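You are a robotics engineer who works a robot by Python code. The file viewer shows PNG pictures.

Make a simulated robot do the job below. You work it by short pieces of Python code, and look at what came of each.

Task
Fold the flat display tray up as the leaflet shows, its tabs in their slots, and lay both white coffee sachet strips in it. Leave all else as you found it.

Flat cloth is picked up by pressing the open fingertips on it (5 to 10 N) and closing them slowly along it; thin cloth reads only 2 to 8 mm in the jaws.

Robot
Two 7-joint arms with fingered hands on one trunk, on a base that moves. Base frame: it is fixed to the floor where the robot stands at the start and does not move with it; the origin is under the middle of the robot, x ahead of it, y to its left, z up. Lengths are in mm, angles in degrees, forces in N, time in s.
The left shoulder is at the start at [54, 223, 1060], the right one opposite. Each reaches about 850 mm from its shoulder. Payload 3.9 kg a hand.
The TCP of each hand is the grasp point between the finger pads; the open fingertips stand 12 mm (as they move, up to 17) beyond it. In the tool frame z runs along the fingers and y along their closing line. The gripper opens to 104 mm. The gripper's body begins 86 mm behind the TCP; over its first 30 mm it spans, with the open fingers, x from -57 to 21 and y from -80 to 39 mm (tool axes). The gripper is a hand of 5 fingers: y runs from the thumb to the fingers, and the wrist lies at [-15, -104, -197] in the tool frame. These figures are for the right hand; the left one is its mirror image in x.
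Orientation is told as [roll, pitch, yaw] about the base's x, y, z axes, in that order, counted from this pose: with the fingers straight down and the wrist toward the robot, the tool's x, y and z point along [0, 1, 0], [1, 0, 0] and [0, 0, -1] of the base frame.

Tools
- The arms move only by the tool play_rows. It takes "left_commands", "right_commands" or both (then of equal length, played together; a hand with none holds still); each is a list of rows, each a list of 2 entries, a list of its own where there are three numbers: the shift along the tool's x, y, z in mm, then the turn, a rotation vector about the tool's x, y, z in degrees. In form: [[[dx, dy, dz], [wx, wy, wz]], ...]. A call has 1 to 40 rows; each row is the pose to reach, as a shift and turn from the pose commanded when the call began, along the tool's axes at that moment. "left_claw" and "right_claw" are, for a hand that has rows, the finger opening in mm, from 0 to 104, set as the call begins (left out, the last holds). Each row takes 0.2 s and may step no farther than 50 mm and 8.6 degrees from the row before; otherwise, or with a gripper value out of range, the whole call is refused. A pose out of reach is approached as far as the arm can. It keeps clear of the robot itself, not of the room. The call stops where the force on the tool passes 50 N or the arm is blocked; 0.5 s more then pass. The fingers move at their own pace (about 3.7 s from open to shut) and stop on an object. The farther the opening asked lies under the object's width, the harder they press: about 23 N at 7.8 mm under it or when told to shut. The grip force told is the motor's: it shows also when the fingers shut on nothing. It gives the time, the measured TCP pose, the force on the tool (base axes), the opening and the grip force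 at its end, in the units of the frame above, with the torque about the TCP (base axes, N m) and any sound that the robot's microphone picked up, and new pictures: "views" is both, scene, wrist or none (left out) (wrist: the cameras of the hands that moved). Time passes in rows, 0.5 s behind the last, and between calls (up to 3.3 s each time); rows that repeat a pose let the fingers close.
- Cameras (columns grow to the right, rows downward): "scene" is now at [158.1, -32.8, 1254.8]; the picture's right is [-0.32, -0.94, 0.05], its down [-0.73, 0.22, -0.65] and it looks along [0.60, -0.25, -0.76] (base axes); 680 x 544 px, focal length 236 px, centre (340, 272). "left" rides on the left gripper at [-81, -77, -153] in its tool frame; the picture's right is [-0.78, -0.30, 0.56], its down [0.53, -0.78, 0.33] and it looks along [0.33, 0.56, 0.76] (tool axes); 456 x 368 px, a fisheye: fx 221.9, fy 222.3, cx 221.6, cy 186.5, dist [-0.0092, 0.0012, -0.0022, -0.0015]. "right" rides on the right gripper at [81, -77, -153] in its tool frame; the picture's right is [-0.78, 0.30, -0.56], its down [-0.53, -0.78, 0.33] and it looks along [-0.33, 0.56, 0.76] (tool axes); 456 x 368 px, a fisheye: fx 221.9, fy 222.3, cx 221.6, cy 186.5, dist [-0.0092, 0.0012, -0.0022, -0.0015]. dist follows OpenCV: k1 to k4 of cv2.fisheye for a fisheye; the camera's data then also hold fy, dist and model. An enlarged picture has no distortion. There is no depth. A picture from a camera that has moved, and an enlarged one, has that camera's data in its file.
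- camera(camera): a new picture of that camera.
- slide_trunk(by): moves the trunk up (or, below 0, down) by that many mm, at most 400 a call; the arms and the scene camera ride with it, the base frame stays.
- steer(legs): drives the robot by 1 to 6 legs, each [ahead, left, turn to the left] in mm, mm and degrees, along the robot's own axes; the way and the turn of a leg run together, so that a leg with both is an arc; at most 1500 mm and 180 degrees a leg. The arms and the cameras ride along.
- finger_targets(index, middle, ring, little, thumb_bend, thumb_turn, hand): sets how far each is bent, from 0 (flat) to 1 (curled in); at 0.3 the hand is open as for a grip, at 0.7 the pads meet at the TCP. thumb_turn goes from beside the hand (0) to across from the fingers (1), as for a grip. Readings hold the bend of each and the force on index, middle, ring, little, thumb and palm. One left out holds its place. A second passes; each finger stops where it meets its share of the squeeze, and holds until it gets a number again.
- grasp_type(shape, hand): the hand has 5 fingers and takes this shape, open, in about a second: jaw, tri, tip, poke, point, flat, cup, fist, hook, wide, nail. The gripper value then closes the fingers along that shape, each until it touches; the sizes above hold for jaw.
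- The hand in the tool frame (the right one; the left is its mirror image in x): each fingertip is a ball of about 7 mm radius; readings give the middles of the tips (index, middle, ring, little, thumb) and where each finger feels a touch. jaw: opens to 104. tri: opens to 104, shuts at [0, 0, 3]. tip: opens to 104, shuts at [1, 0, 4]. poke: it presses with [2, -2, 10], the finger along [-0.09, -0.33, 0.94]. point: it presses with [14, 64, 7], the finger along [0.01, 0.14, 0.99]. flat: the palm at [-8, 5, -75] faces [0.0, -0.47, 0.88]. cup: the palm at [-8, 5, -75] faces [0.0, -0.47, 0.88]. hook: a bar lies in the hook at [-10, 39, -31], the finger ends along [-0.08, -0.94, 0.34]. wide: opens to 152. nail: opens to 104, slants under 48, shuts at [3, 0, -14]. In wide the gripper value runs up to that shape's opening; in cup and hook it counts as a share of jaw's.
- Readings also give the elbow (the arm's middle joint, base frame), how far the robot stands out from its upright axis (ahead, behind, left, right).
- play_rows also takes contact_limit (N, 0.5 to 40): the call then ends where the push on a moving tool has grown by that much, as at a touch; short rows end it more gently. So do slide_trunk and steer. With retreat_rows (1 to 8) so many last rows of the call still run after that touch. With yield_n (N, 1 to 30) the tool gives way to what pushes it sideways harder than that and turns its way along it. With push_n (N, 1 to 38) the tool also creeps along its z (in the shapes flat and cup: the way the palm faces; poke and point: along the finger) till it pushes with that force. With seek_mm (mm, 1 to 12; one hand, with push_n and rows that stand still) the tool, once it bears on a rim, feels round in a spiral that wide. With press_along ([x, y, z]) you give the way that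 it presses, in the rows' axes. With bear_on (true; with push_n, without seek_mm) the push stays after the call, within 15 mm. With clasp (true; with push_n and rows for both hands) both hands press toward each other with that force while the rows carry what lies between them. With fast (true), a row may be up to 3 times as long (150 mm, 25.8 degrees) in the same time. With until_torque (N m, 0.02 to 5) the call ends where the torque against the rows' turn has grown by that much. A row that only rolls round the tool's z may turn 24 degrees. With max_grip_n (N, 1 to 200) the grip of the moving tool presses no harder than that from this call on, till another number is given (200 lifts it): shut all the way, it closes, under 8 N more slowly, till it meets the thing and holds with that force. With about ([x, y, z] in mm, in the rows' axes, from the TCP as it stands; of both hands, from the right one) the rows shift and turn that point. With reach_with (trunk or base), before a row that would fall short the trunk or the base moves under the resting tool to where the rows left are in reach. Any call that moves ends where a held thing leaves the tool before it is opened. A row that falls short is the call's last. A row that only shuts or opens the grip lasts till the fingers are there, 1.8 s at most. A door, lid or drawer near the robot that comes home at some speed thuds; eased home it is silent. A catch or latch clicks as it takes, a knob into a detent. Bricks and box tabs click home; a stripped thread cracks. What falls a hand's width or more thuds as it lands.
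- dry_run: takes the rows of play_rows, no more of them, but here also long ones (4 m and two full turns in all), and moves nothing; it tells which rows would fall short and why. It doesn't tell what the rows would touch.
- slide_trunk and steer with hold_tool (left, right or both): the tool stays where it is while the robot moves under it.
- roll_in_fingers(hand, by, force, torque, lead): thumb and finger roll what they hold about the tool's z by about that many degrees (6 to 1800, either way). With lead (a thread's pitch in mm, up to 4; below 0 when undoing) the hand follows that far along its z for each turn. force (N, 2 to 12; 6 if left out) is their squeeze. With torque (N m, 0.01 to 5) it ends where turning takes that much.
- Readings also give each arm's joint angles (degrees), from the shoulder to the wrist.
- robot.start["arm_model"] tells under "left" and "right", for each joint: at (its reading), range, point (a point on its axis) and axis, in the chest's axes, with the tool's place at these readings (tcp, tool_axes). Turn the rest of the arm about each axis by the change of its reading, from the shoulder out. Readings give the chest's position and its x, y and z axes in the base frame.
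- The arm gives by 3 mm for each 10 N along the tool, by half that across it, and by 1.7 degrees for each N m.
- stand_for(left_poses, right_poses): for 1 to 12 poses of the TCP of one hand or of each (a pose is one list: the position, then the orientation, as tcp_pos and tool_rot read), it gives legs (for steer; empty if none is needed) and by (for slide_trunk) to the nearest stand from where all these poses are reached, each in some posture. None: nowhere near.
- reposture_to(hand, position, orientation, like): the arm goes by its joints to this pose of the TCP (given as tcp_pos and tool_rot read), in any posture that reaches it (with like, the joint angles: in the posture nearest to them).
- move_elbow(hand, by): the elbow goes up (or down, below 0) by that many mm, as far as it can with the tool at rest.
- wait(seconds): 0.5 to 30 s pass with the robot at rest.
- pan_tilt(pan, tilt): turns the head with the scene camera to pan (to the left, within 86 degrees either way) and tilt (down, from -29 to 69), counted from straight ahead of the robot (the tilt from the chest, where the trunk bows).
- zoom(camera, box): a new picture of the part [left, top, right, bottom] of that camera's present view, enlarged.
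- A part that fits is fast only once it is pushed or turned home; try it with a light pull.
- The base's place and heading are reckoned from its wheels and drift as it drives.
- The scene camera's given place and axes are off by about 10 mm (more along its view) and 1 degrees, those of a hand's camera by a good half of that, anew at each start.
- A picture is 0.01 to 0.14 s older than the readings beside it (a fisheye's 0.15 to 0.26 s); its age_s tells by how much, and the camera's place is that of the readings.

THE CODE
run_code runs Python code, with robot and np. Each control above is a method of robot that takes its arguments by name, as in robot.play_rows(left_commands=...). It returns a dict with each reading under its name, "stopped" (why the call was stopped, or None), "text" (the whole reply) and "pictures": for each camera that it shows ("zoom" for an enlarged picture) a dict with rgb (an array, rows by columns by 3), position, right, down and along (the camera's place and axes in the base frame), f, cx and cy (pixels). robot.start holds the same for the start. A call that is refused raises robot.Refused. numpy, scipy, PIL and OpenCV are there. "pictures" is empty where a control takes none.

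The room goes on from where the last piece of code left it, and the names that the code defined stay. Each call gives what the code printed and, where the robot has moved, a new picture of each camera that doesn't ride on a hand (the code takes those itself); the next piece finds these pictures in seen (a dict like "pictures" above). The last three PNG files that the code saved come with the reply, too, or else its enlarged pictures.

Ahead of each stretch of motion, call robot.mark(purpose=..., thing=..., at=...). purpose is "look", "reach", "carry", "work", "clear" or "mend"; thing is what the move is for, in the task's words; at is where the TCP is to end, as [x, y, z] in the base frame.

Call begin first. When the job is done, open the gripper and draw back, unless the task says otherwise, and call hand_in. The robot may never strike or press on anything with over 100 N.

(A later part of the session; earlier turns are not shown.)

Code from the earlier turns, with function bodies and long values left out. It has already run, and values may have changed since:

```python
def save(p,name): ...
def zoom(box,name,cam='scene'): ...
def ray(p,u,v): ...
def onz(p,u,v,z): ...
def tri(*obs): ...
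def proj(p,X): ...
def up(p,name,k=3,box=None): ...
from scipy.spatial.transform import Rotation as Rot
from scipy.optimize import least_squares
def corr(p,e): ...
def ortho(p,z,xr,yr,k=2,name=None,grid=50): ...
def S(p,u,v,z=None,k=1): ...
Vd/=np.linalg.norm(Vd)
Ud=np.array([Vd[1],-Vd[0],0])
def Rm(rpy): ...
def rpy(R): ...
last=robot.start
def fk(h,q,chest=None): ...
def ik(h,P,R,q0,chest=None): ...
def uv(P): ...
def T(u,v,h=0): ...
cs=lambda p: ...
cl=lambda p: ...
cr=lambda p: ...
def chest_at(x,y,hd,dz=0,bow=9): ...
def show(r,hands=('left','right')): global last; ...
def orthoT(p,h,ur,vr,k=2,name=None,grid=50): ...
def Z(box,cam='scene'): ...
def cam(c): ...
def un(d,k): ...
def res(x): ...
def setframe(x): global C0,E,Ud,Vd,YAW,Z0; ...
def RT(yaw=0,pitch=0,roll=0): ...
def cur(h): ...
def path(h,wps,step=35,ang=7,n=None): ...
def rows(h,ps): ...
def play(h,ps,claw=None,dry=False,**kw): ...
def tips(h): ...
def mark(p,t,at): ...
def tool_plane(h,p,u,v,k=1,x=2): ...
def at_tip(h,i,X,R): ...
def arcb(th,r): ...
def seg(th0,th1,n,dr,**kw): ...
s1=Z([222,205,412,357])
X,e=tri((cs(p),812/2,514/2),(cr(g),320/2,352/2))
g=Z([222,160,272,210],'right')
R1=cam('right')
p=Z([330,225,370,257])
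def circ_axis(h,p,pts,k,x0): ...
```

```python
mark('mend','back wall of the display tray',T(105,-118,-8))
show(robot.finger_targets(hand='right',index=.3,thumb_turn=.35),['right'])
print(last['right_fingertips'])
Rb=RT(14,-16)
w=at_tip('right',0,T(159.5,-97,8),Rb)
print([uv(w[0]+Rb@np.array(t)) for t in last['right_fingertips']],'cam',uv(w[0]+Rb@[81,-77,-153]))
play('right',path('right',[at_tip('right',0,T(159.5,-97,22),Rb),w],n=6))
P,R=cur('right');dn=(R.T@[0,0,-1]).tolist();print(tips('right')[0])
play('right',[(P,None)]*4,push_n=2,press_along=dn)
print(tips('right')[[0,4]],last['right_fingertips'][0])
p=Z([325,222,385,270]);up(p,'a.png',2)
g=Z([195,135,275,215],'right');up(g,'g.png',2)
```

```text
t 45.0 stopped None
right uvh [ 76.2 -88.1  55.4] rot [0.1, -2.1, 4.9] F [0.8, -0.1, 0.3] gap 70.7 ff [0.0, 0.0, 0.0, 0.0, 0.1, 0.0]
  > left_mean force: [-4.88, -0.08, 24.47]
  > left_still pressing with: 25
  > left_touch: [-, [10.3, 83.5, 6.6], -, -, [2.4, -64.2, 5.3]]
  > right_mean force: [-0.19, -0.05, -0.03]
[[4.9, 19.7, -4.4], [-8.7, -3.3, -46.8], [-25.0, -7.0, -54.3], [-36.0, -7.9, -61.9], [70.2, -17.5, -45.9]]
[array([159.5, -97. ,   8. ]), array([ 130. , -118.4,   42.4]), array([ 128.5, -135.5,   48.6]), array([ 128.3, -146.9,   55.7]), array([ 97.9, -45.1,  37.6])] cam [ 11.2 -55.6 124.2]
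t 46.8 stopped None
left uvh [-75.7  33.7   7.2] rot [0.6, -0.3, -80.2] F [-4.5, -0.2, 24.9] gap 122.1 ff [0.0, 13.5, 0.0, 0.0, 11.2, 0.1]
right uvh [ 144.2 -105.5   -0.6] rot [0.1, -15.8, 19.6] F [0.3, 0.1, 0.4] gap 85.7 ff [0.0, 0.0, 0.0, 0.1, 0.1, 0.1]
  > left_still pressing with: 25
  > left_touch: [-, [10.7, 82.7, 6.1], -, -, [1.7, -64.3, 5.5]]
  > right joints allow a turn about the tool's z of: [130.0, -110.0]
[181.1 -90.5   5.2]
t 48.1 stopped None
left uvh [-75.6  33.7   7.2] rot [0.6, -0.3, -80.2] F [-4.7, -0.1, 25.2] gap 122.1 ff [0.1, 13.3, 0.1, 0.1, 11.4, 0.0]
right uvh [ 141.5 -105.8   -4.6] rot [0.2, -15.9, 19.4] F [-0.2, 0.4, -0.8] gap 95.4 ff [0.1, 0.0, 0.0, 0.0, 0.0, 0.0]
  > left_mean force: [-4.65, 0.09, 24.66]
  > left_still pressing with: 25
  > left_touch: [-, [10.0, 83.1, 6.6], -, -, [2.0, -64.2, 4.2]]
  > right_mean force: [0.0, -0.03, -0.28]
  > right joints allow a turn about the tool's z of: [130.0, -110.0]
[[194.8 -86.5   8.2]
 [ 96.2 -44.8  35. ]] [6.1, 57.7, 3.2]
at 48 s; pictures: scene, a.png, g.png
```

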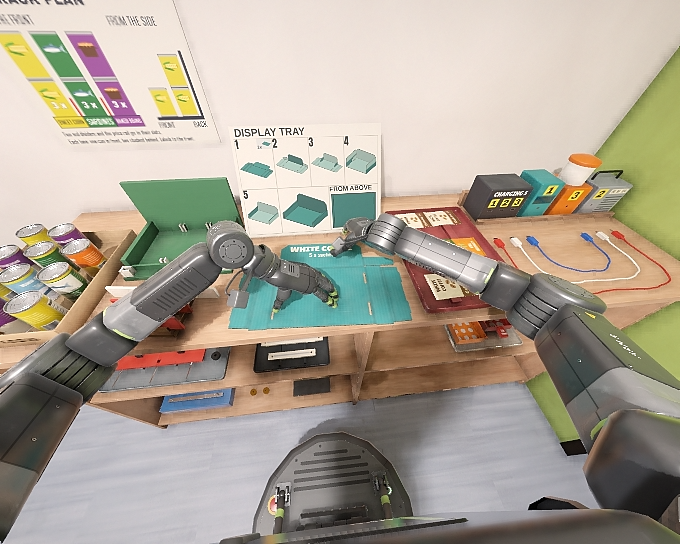

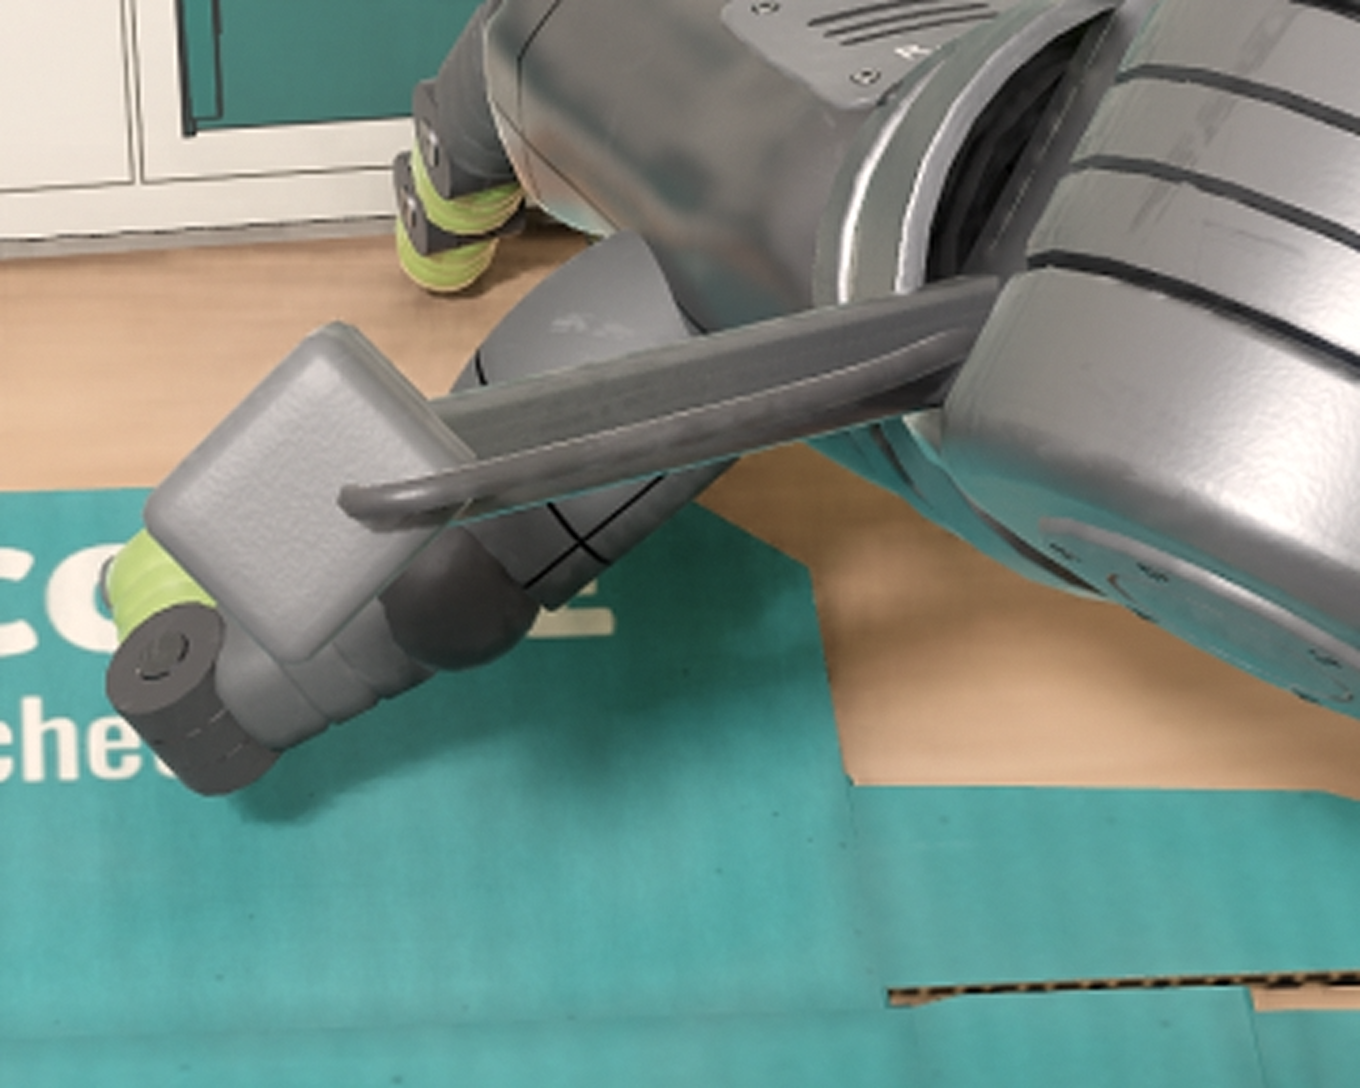

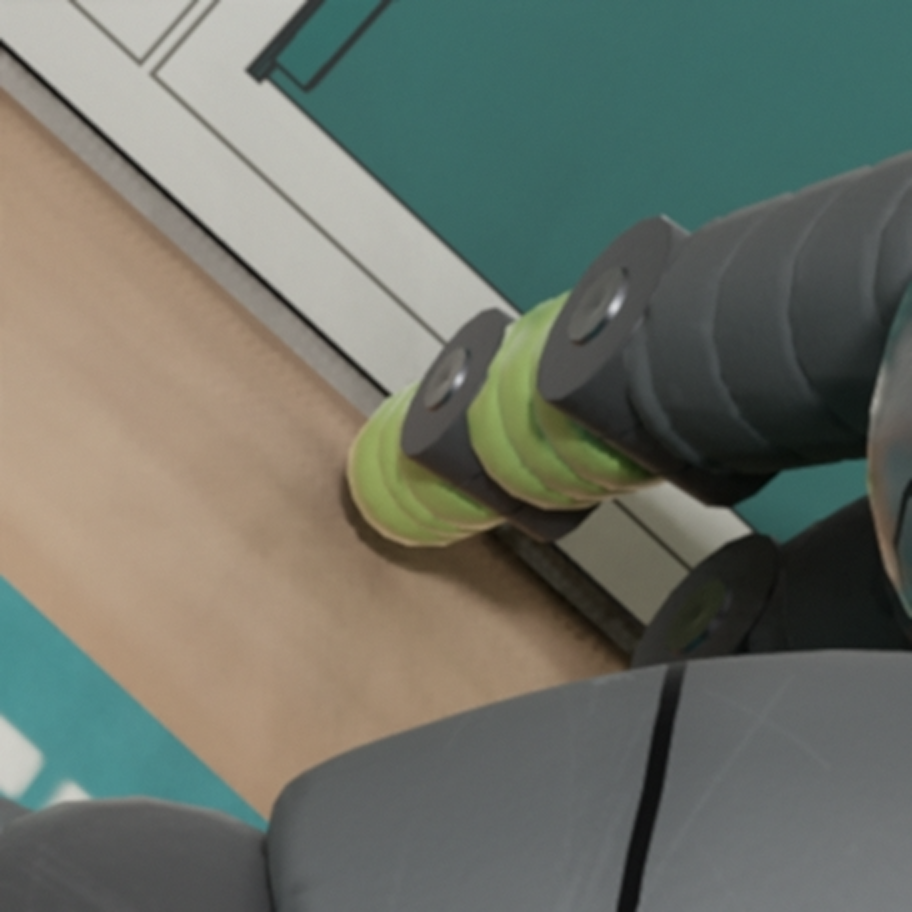

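```python
play('right',path('right',[at_tip('right',0,T(159,-97,5.5),Rb)],n=4))
P,R=cur('right');dn=(R.T@[0,0,-1]).tolist();print(tips('right')[0])
play('right',[(P,None)]*3+[(P-Ud*d,None) for d in [1.5,3,4.5,6,7.5,9]],push_n=2.5,press_along=dn)
print(tips('right')[[0,4]],last['right_fingertips'][0])
p=Z([325,222,385,270]);up(p,'a.png',2)
g=Z([195,135,275,215],'right');up(g,'g.png',2)
```

```text
t 49.5 stopped None
left uvh [-75.7  33.6   7.2] rot [0.6, -0.3, -80.2] F [-4.4, -0.1, 24.5] gap 122.1 ff [0.1, 13.1, 0.0, 0.0, 11.7, 0.0]
right uvh [ 107.  -116.6   -6.3] rot [0.1, -16.0, 19.8] F [0.2, 0.2, 0.7] gap 95.7 ff [0.1, 0.0, 0.1, 0.0, 0.0, 0.0]
  > left_still pressing with: 25
  > left_touch: [-, [10.5, 82.8, 5.9], -, -, [1.9, -64.6, 4.8]]
  > right joints allow a turn about the tool's z of: [160.0, -150.0]
[160.3 -96.9   6.7]
t 51.8 stopped None
left uvh [-75.6  33.6   7.2] rot [0.6, -0.3, -80.2] F [-5.4, 1.0, 25.3] gap 122.1 ff [0.0, 13.6, 0.0, 0.0, 11.4, 0.1]
right uvh [ 100.8 -116.7  -10.6] rot [0.0, -16.2, 19.7] F [4.1, 0.5, 1.6] gap 97.3 ff [4.4, 0.0, 0.1, 0.0, 0.0, 0.0]
  > left_still pressing with: 25
  > left_touch: [-, [9.9, 83.1, 5.6], -, -, [2.1, -63.8, 5.7]]
  > right_touch: [[7.1, 57.9, 3.7], -, -, -, -]
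  > right joints allow a turn about the tool's z of: [150.0, -40.0]
[[157.7 -96.    5.6]
 [ 55.  -55.7  28.6]] [6.3, 62.3, 1.3]
at 52 s; pictures: scene, a.png, g.png
```

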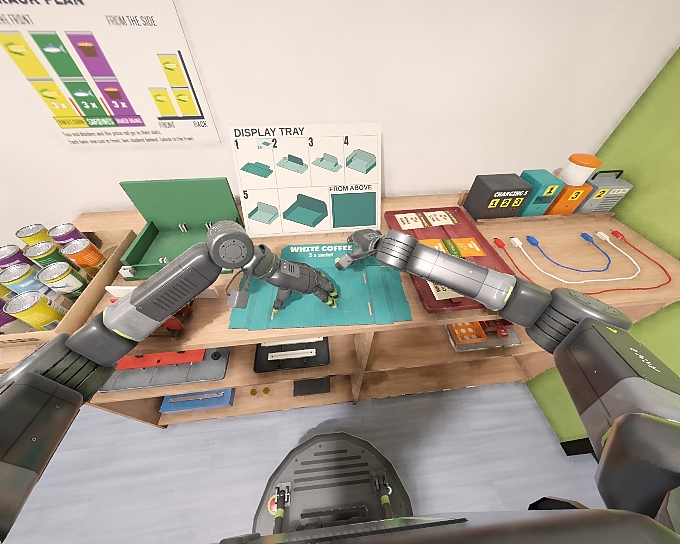

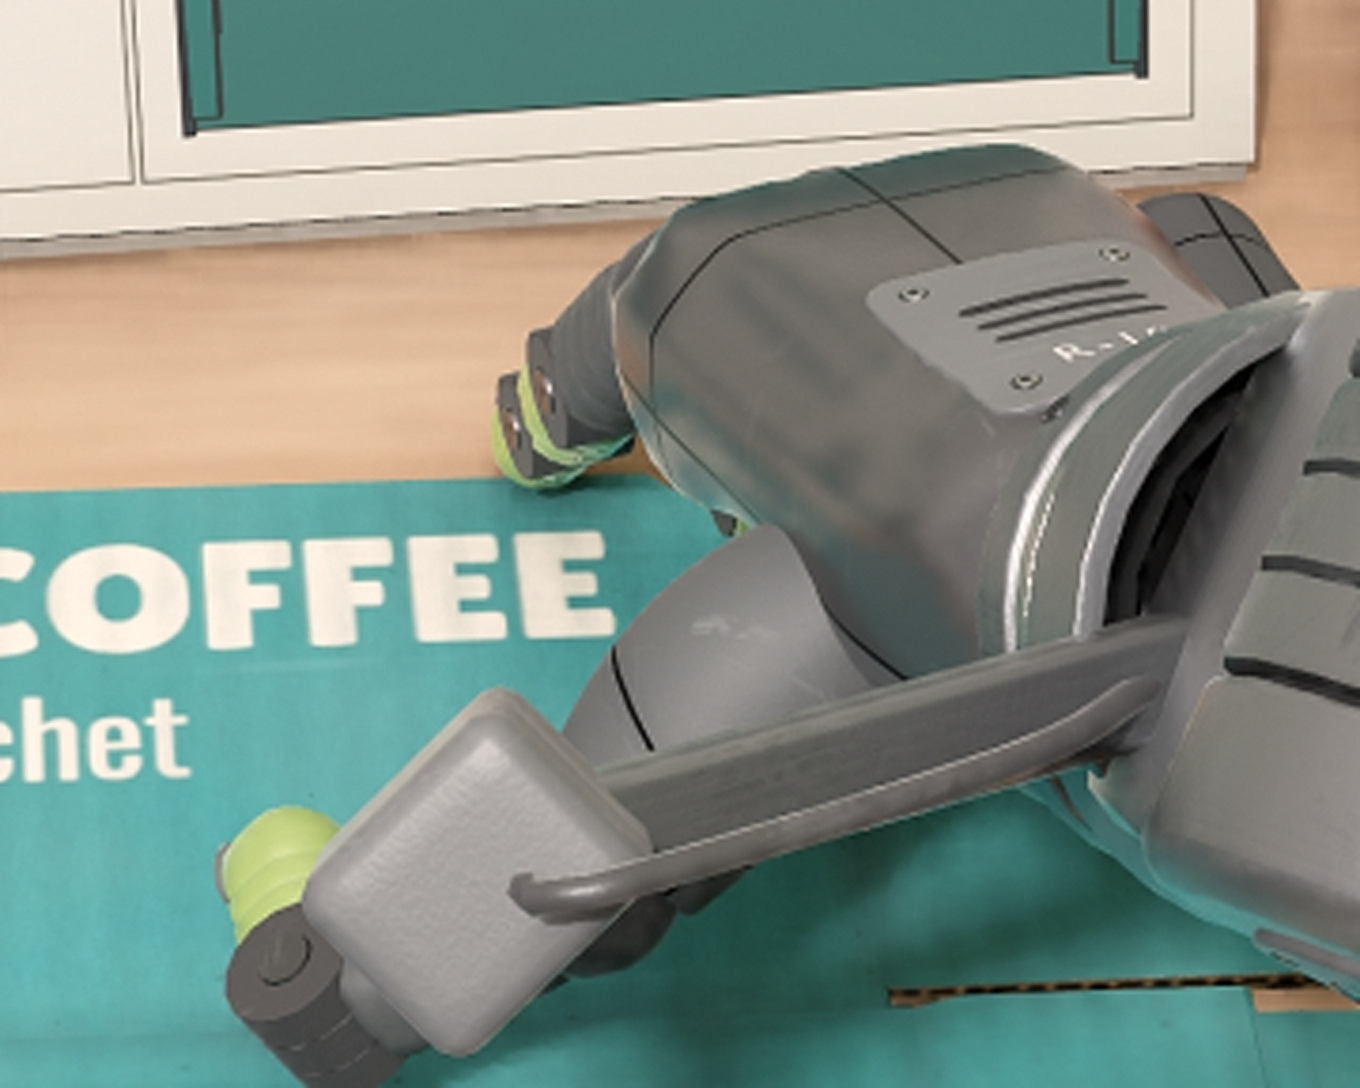

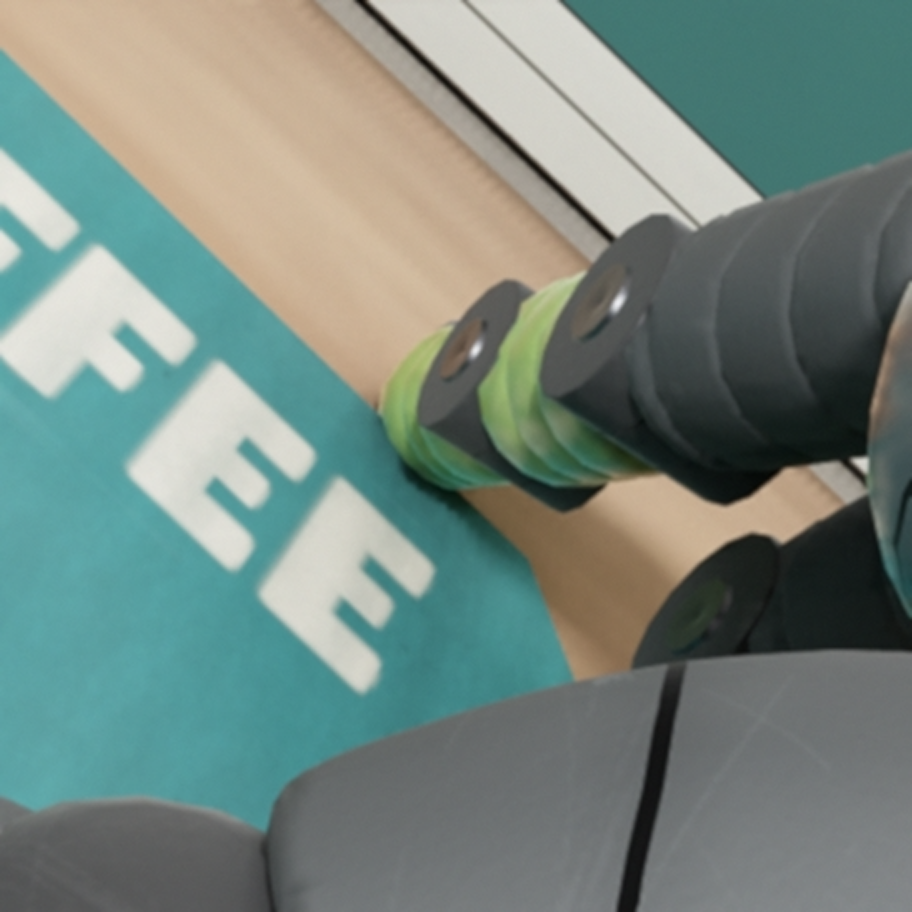

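```python
P,R=cur('right');Cc=P+R@np.array(last['right_fingertips'][0]);Ec=Cc-5.4*Ud-[0,0,4]
def rotv(ax,deg): return Rot.from_rotvec(np.array(ax)*np.radians(deg)).as_matrix()
key=np.array([(-.5,0,2),(0,3,2.5),(1.2,8,2.5),(3,15,2.5),(5.5,23,2.5),(8.5,31,2.5),(12,38,2.5),(17,44,2.5),(23,48,2.5)])
ps=[]
for t in np.linspace(0,len(key)-1,17):
    l,a,d=[np.interp(t,range(len(key)),key[:,i]) for i in range(3)];Q=rotv(Vd,a)
    ps.append((Ec+[0,0,l]-Ud*(d+l*l/200)+Q@(P-Ec),Q@R))
mark('work','back wall of the display tray',ps[-1][0])
play('right',ps,dry=True)
play('right',ps,push_n=6.5,press_along=(R.T@(-Ud-[0,0,.1])).tolist())
print(tips('right')[[0,4]],last['right_fingertips'][0])
p=Z([300,210,400,290]);up(p,'a.png',2)
g=Z([195,135,275,215],'right');up(g,'g.png',2)
```

```text
every row is in reach
right fingertips at the last pose, as now bent (base frame): [[761.0, -197.0, 874.0], [738.0, -232.0, 945.0], [744.0, -249.0, 951.0], [749.0, -260.0, 955.0], [705.0, -162.0, 966.0]]
t 55.7 stopped None
left uvh [-75.6  33.7   7.2] rot [0.6, -0.3, -80.2] F [-5.1, 1.6, 24.9] gap 122.1 ff [0.0, 13.7, 0.0, 0.1, 11.2, 0.0]
right uvh [  86.8 -117.    59.4] rot [12.0, 30.7, 21.3] F [-0.4, -0.4, 0.5] gap 96.0 ff [0.0, 0.1, 0.0, 0.0, 0.1, 0.1]
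  > left_still pressing with: 25
  > left_touch: [-, [10.2, 83.0, 6.1], -, -, [2.6, -64.1, 5.1]]
  > right joints allow a turn about the tool's z of: [70.0, -50.0]
[[132.8 -96.9  27.5]
 [ 85.6 -55.9 119.5]] [6.4, 59.1, 3.5]
at 56 s; pictures: scene, a.png, g.png
```

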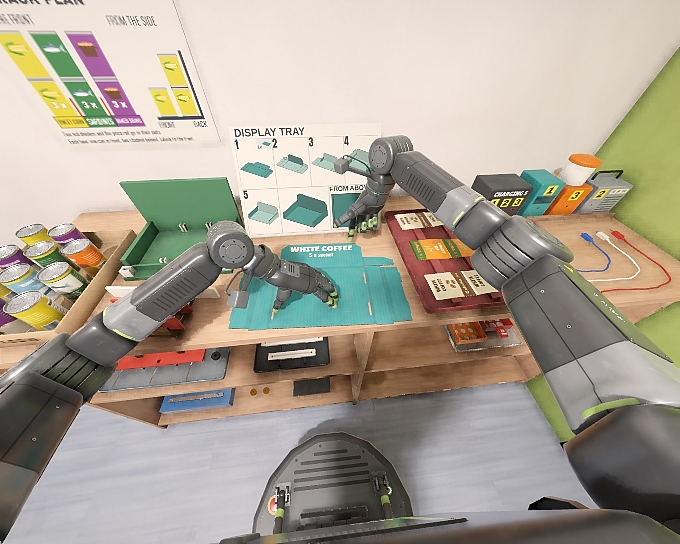

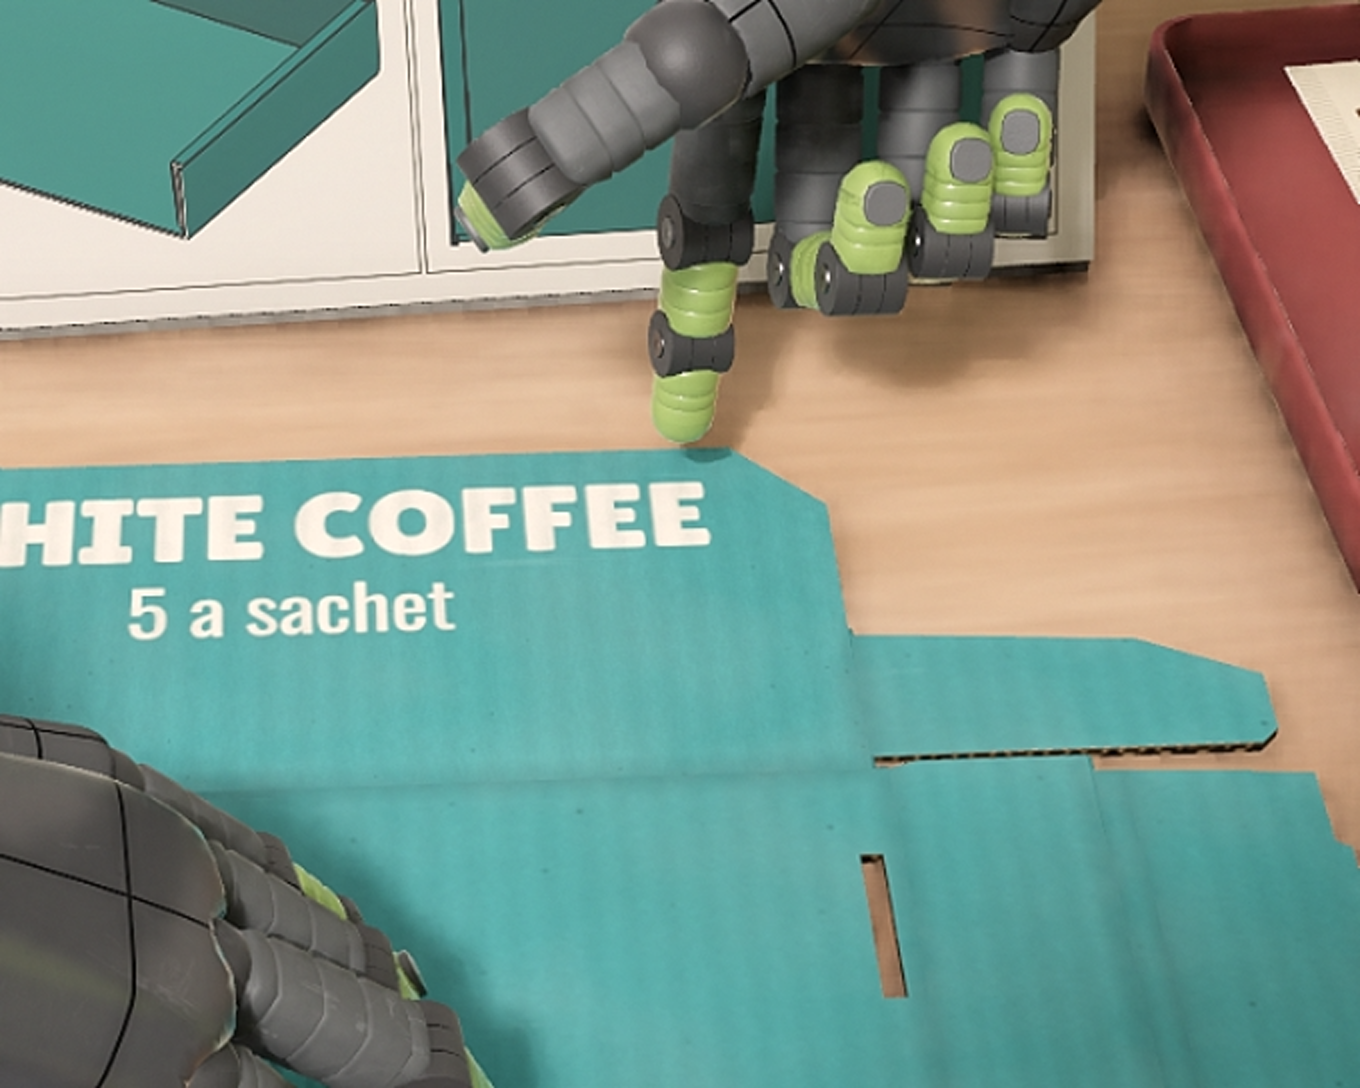

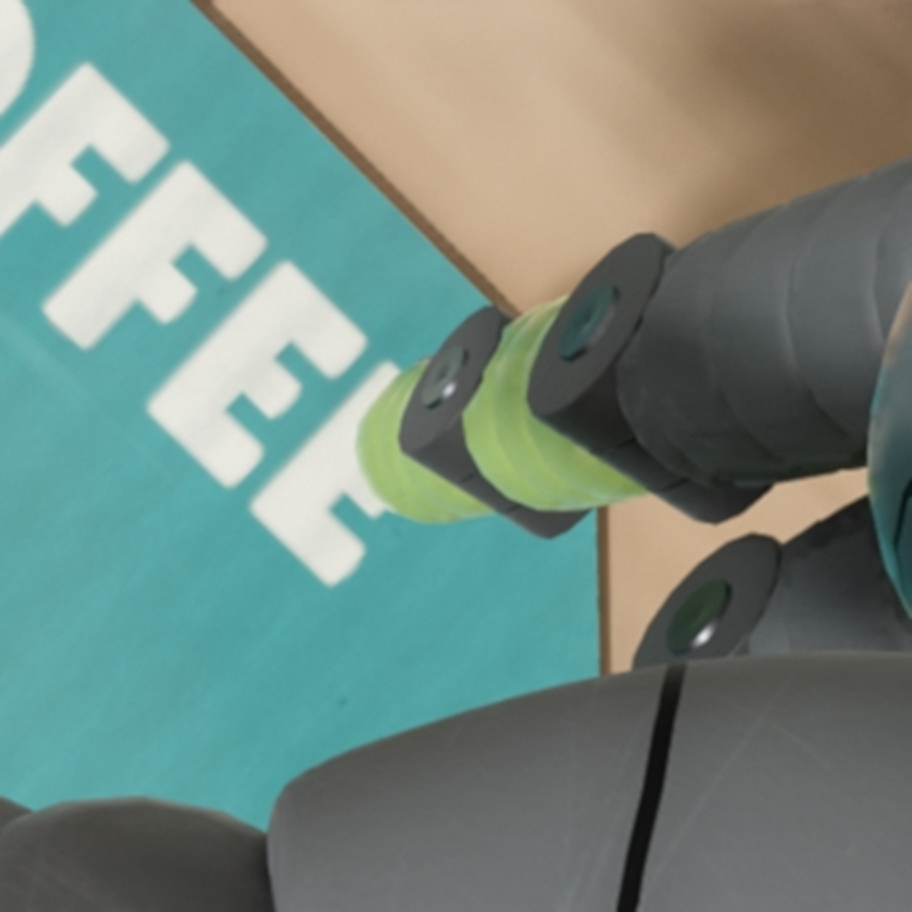

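```python
P,R=cur('left');tg=P-62*Ud+3*Vd
mark('work','flat display tray',tg)
show(robot.finger_targets(hand='right',index=.7),['right'])
up_=np.array([0,0,1.])
play('left',[(P+[0,0,2],None),(P+[0,0,4],None)],push_n=7,bear_on=True)
P,R=cur('left')
play('left',[(P+(-62*Ud+3*Vd)*t,rotv(up_,3*t)@R) for t in [.04,.11,.2,.31,.43,.55,.67,.78,.88,.96,1]],push_n=7,bear_on=True)
print(tips('left'),tips('right')[0],last['right_fingertips'],last['right_bend'])
s1=Z([212,205,422,373]);orthoT(cs(s1),0,(-220,220),(-290,290),2.3,'o1.png');
g=Z([195,150,295,250],'right');up(g,'g.png',2)
```

```text
t 57.0 stopped None
right uvh [  86.7 -116.6   59.8] rot [12.0, 30.6, 21.3] F [0.4, 0.4, -0.9] gap 73.5 ff [0.1, 0.0, 0.0, 0.1, 0.0, 0.0]
  > left_mean force: [-5.08, -0.14, 24.87]
  > left_still pressing with: 25
  > left_touch: [-, [9.9, 83.1, 5.1], -, -, [1.2, -64.3, 5.9]]
  > right_mean force: [0.0, 0.08, -0.06]
t 58.0 stopped None
left uvh [-70.6  36.1   7.7] rot [0.2, 0.4, -79.3] F [1.5, 0.0, 5.5] gap 120.6 ff [0.0, 3.4, 0.0, 0.1, 1.8, 0.1]
right uvh [  89.4 -114.8   58.4] rot [12.0, 30.7, 21.4] F [0.5, 0.3, 0.1] gap 70.1 ff [0.1, 0.1, 0.1, 0.0, 0.0, 0.0]
  > left_still pressing with: 7
  > left_touch: [-, [4.5, 81.4, 6.5], -, -, [-0.3, -61.6, 6.6]]
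  > left joints allow a turn about the tool's z of: [160.0, -100.0]
t 60.6 stopped None
left uvh [-132.3   37.9    6.7] rot [0.4, 0.7, -76.1] F [2.7, 0.1, 7.4] gap 119.9 ff [0.0, 4.5, 0.0, 0.0, 2.7, 0.0]
right uvh [  89.1 -114.8   57.9] rot [12.0, 30.7, 21.3] F [0.2, -0.1, 0.1] gap 70.1 ff [0.0, 0.0, 0.0, 0.0, 0.1, 0.0]
  > left_still pressing with: 7
  > left_touch: [-, [12.0, 82.3, 4.2], -, -, [2.0, -62.7, 7.6]]
  > left joints allow a turn about the tool's z of: [180.0, -80.0]
[[-129.9  -35.9    9.5]
 [-105.7  -36.8    6.9]
 [ -93.3  -27.6   10.6]
 [ -78.1  -18.9   31.2]
 [-138.7   99.3    6.3]] [  91.5 -107.7   51.7] [[5.4, 6.8, 4.4], [-8.7, -3.3, -46.8], [-25.0, -7.0, -54.3], [-36.0, -7.9, -61.9], [70.2, -17.5, -45.9]] [0.69, 0.93, 0.95, 0.96, 0.46, 0.3]
at 61 s; pictures: scene, o1.png, g.png
```

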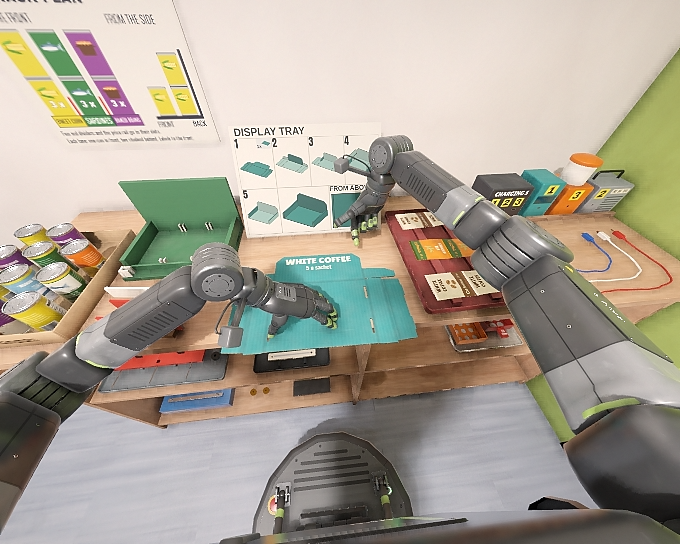

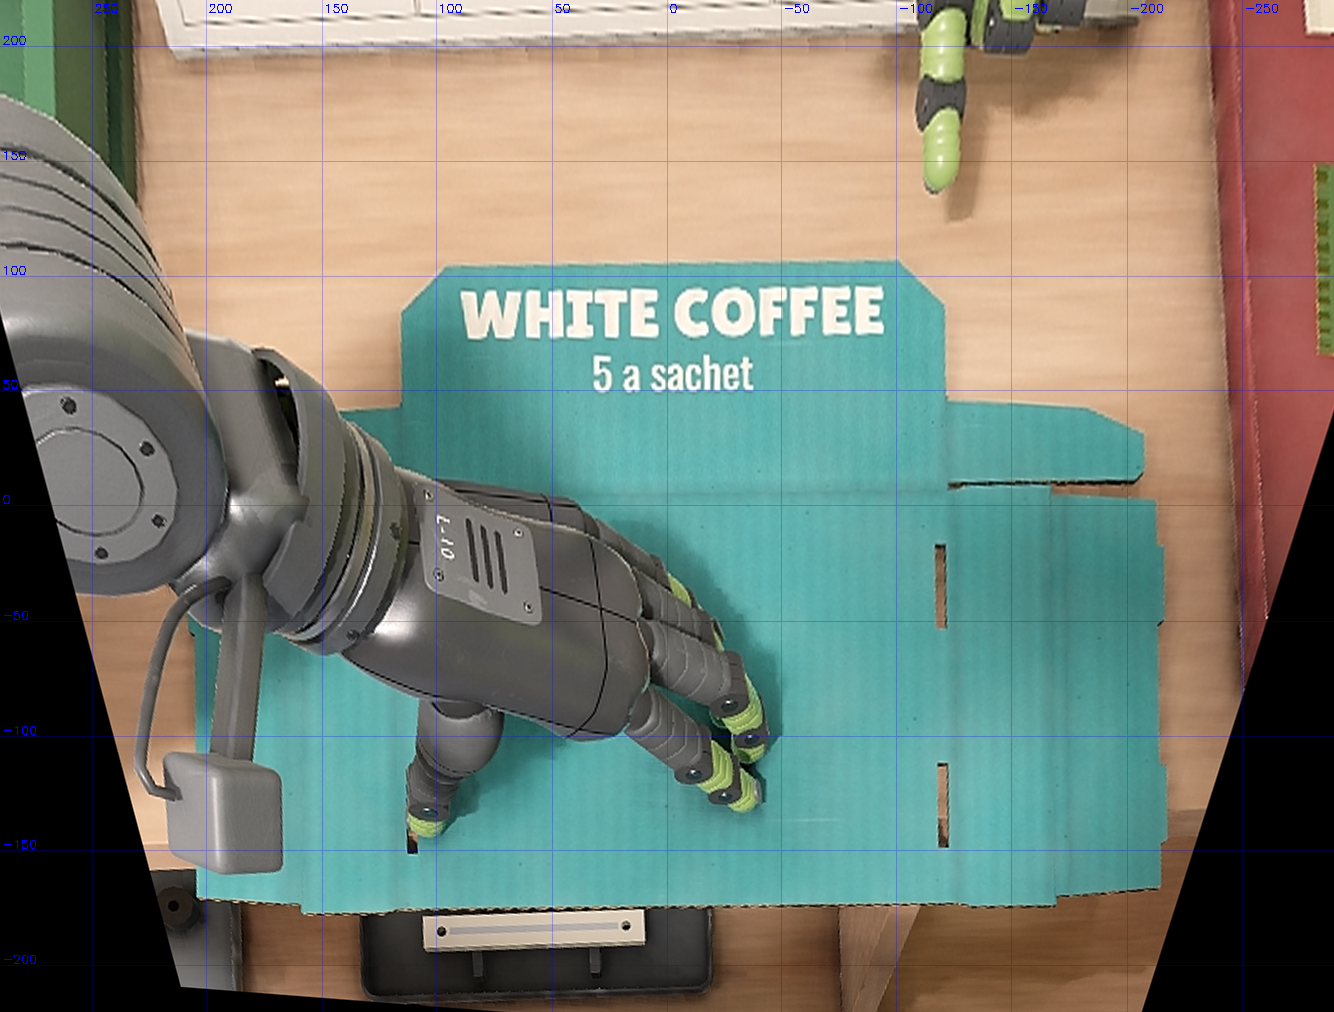

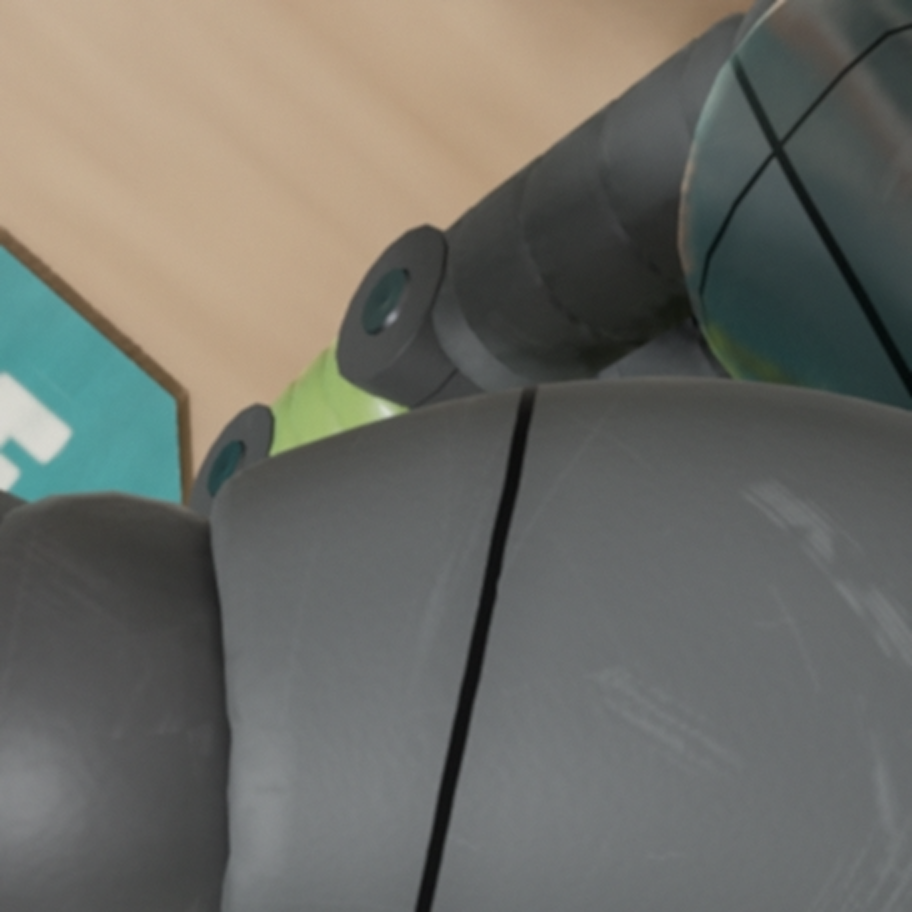

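```python
print(tool_plane('right',g,228,468,k=2,x=14),tool_plane('right',g,385,300,k=2,x=16))
def two_tips(tA,tB,A,B,lean):
    # tool pose with tips tA,tB on the line A->B (centred); the hand leans toward the robot by lean degrees
    tA,tB,A,B=[np.array(x,float) for x in (tA,tB,A,B)]
    def fr(d,z): d=d/np.linalg.norm(d);z=z-d*(z@d);z/=np.linalg.norm(z);return np.stack([np.cross(d,z),d,z],1)
    zz=np.array([0,0,-1.])*np.cos(np.radians(lean))+Ud*np.sin(np.radians(lean))
    R=fr(B-A,zz)@fr(tB-tA,np.array([0,0,1.])).T
    return (A+B)/2-R@(tA+tB)/2,R
def play2(pl,pr,dry=False,**kw):
    a=dict(left_commands=rows('left',pl),right_commands=rows('right',pr))
    if dry: print(robot.dry_run(**a)['text']);return
    r=robot.play_rows(**a,**kw);show(r);return r
tTh,tIx=[0.2,-61.8,0.6],[-7.6,71.6,-3.6]
Pl,Rl=two_tips(tTh,tIx,T(-166,90,8),T(-163,-44,8),17)
P,R=cur('left')
Rb=RT(10,27,8)
pl=path('left',[(P+[0,0,10],None),(Pl+[0,0,7],Rl),(Pl,Rl)],n=8,step=8,ang=5)
pr=path('right',[at_tip('right',0,T(121,-82,22),Rb),at_tip('right',0,T(121,-82,8),Rb)],n=8)
mark('work','flat display tray',Pl-[0,0,5.5])
play2(pl,pr)
print(tips('left')[[0,1,4]],tips('right')[0])
play('left',path('left',[(Pl-[0,0,5.5],Rl)],n=5))
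print(tips('left')[[0,1,4]],tips('right')[0])
s1=Z([212,205,422,373]);orthoT(cs(s1),0,(-220,220),(-290,290),2.3,'o1.png');
R1=cam('right');up(R1,'R.png',2)
```

```text
[ 14.   13.4 -12.3] [ 16.   22.5 -35.1]
t 61.5 stopped stopped in row 4 (left hand): the held thing left the tool; the commanded pose is now the measured one
left uvh [-142.4   36.    12.5] rot [4.4, 1.0, -77.1] F [0.2, -0.5, 0.9] gap 119.3 ff [0.0, 0.1, 0.0, 0.0, 0.0, 0.0]
right uvh [ 102.1 -102.    44.7] rot [10.1, 29.0, 18.6] F [-0.3, -1.1, -0.5] gap 70.1 ff [0.0, 0.0, 0.0, 0.1, 0.0, 0.1]
  > left joints allow a turn about the tool's z of: [190.0, -80.0]
  > right joints allow a turn about the tool's z of: [60.0, -40.0]
  > stopped in row 4 (left hand): the held thing left the tool; the commanded pose is now the measured one
[[-141.6  -37.9   14.3]
 [-123.6  -36.9   10.4]
 [-148.7   97.7   12.6]] [105.  -95.1  38.5]
t 63.0 stopped None
left uvh [-160.6   29.1    5.2] rot [17.6, 0.5, -79.5] F [1.6, 1.4, 4.4] gap 120.5 ff [0.1, 2.6, 0.0, 0.0, 1.5, 0.0]
right uvh [ 102.  -101.6   44.2] rot [10.1, 29.0, 18.6] F [-0.3, 0.1, 0.3] gap 70.1 ff [0.0, 0.0, 0.0, 0.0, 0.0, 0.0]
  > left_touch: [-, [8.5, 82.4, 6.2], -, -, [0.0, -61.8, 7.4]]
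  > left joints allow a turn about the tool's z of: [220.0, -120.0]
[[-163.3  -44.8    5.6]
 [-142.4  -46.8    8.5]
 [-164.    90.7    6. ]] [104.8 -94.7  38. ]
at 63 s; pictures: scene, o1.png, R.png
```

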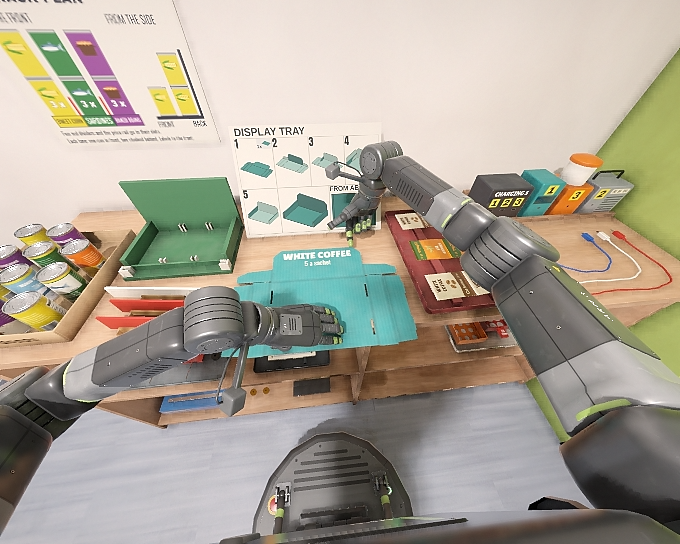

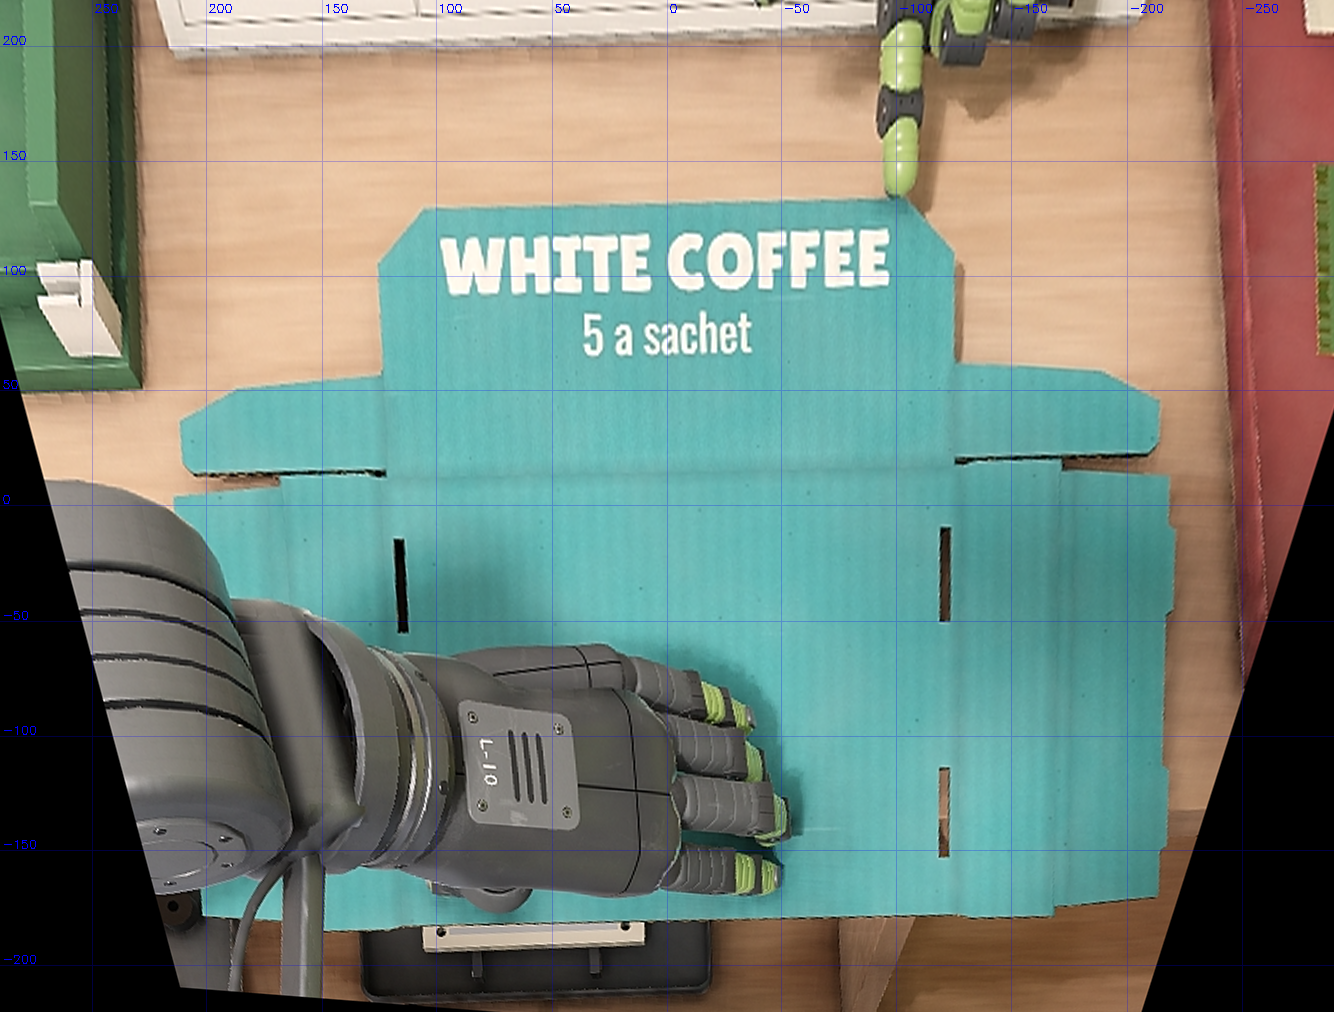

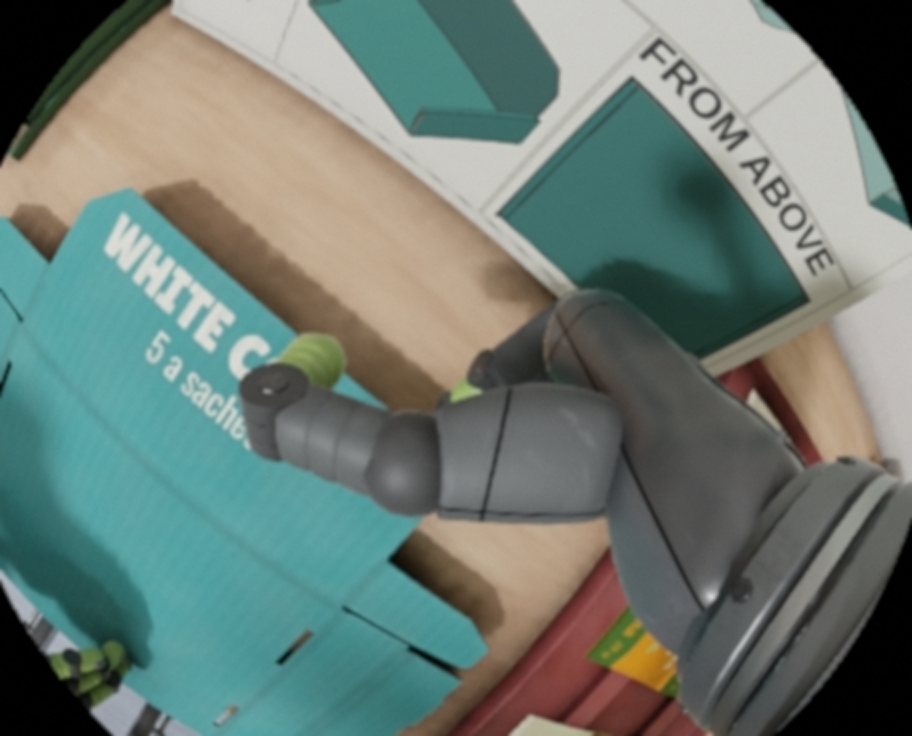

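```python
import re
def go(h,ps,**kw):
    # plays the rows; lifting off a pressed card may be read as a lost hold, then the rest is played
    r=play(h,ps,**kw)
    if r['stopped'] and 'held thing left' in r['stopped']:
        k=int(re.search(r'row (\d+)',r['stopped']).group(1)) if re.search(r'row (\d+)',r['stopped']) else len(ps)
        rest=ps[max(k-2,0):];kw.pop('claw',None)
        r=play(h,path(h,rest[:1])+rest[1:],**kw)
    if r['stopped'] and 'as much as was asked' not in r['stopped']: raise RuntimeError(r['stopped'])
    return r
Rb=RT(8,35,8)
ps=path('right',[at_tip('right',0,T(116,-91,37),RT(11,31,9)),at_tip('right',0,T(118,-86,22),RT(9,33,8)),at_tip('right',0,T(108,-82,9),Rb),at_tip('right',0,T(86,-80,8),Rb)],step=8)
mark('reach','back wall of the display tray',ps[-1][0])
go('right',ps);print(tips('right')[0])
p=Z([290,220,410,316]);up(p,'a.png',2)
```

```text
t 64.1 stopped stopped in row 4 (left hand): the held thing left the tool; the commanded pose is now the measured one
left uvh [-160.5   29.1    2.1] rot [17.3, 1.0, -79.5] F [-1.4, -0.2, 1.4] gap 119.3 ff [0.0, 0.5, 0.0, 0.0, 1.8, 0.0]
right uvh [115.  -95.1  34.2] rot [8.6, 32.5, 15.4] F [-0.3, -0.2, 0.1] gap 70.1 ff [0.1, 0.0, 0.0, 0.0, 0.1, 0.1]
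  > left_touch: [-, [12.7, 81.2, 5.7], -, -, [-0.8, -61.6, 6.6]]
  > right joints allow a turn about the tool's z of: [40.0, -30.0]
  > stopped in row 4 (left hand): the held thing left the tool; the commanded pose is now the measured one
t 65.5 stopped stopped in row 3 (left hand): the held thing left the tool; the commanded pose is now the measured one
left uvh [-161.9   29.9    4.4] rot [17.1, 0.5, -79.7] F [-0.1, -0.6, 1.5] gap 119.6 ff [0.1, 0.1, 0.0, 0.1, 1.6, 0.1]
right uvh [111.1 -92.1  24.2] rot [7.8, 33.8, 14.4] F [-0.7, -1.0, 0.8] gap 70.1 ff [0.0, 0.0, 0.1, 0.1, 0.0, 0.0]
  > left_touch: [-, -, -, -, [0.0, -61.3, 7.3]]
  > right joints allow a turn about the tool's z of: [30.0, -30.0]
  > stopped in row 3 (left hand): the held thing left the tool; the commanded pose is now the measured one
Traceback (most recent call last):
  File "code39", line 15, in <module>
    go('right',ps);print(tips('right')[0])
    ~~^^^^^^^^^^^^
  File "code39", line 10, in go
    if r['stopped'] and 'as much as was asked' not in r['stopped']: raise RuntimeError(r['stopped'])
                                                                    ^^^^^^^^^^^^^^^^^^^^^^^^^^^^^^^^
RuntimeError: stopped in row 3 (left hand): the held thing left the tool; the commanded pose is now the measured one
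at 66 s; pictures: scene
```

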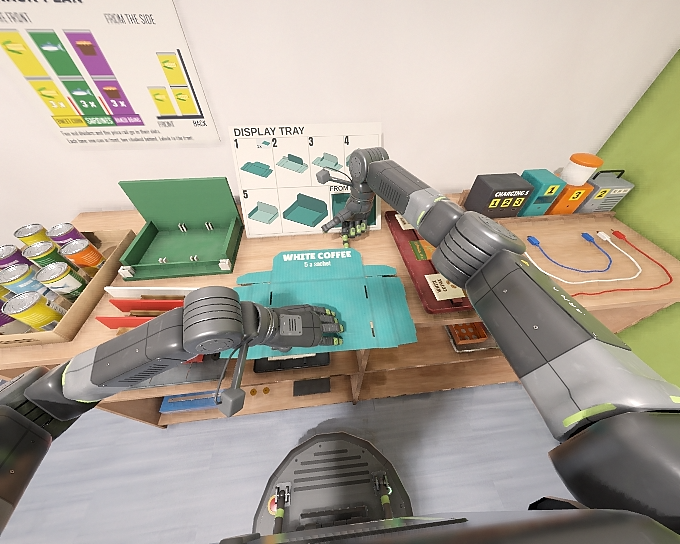

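```python
s1=Z([212,205,422,373]);orthoT(cs(s1),0,(-220,220),(-290,290),2.3,'o1.png');print(tips('right')[0],tips('left'))
```

```text
[113.8 -85.6  17.4] [[-164.9  -44.     4.9]
 [-141.2  -46.5    8.2]
 [-129.7  -38.2   16.7]
 [-120.5  -31.    41.1]
 [-165.3   91.     4.5]]
at 66 s; pictures: o1.png
```

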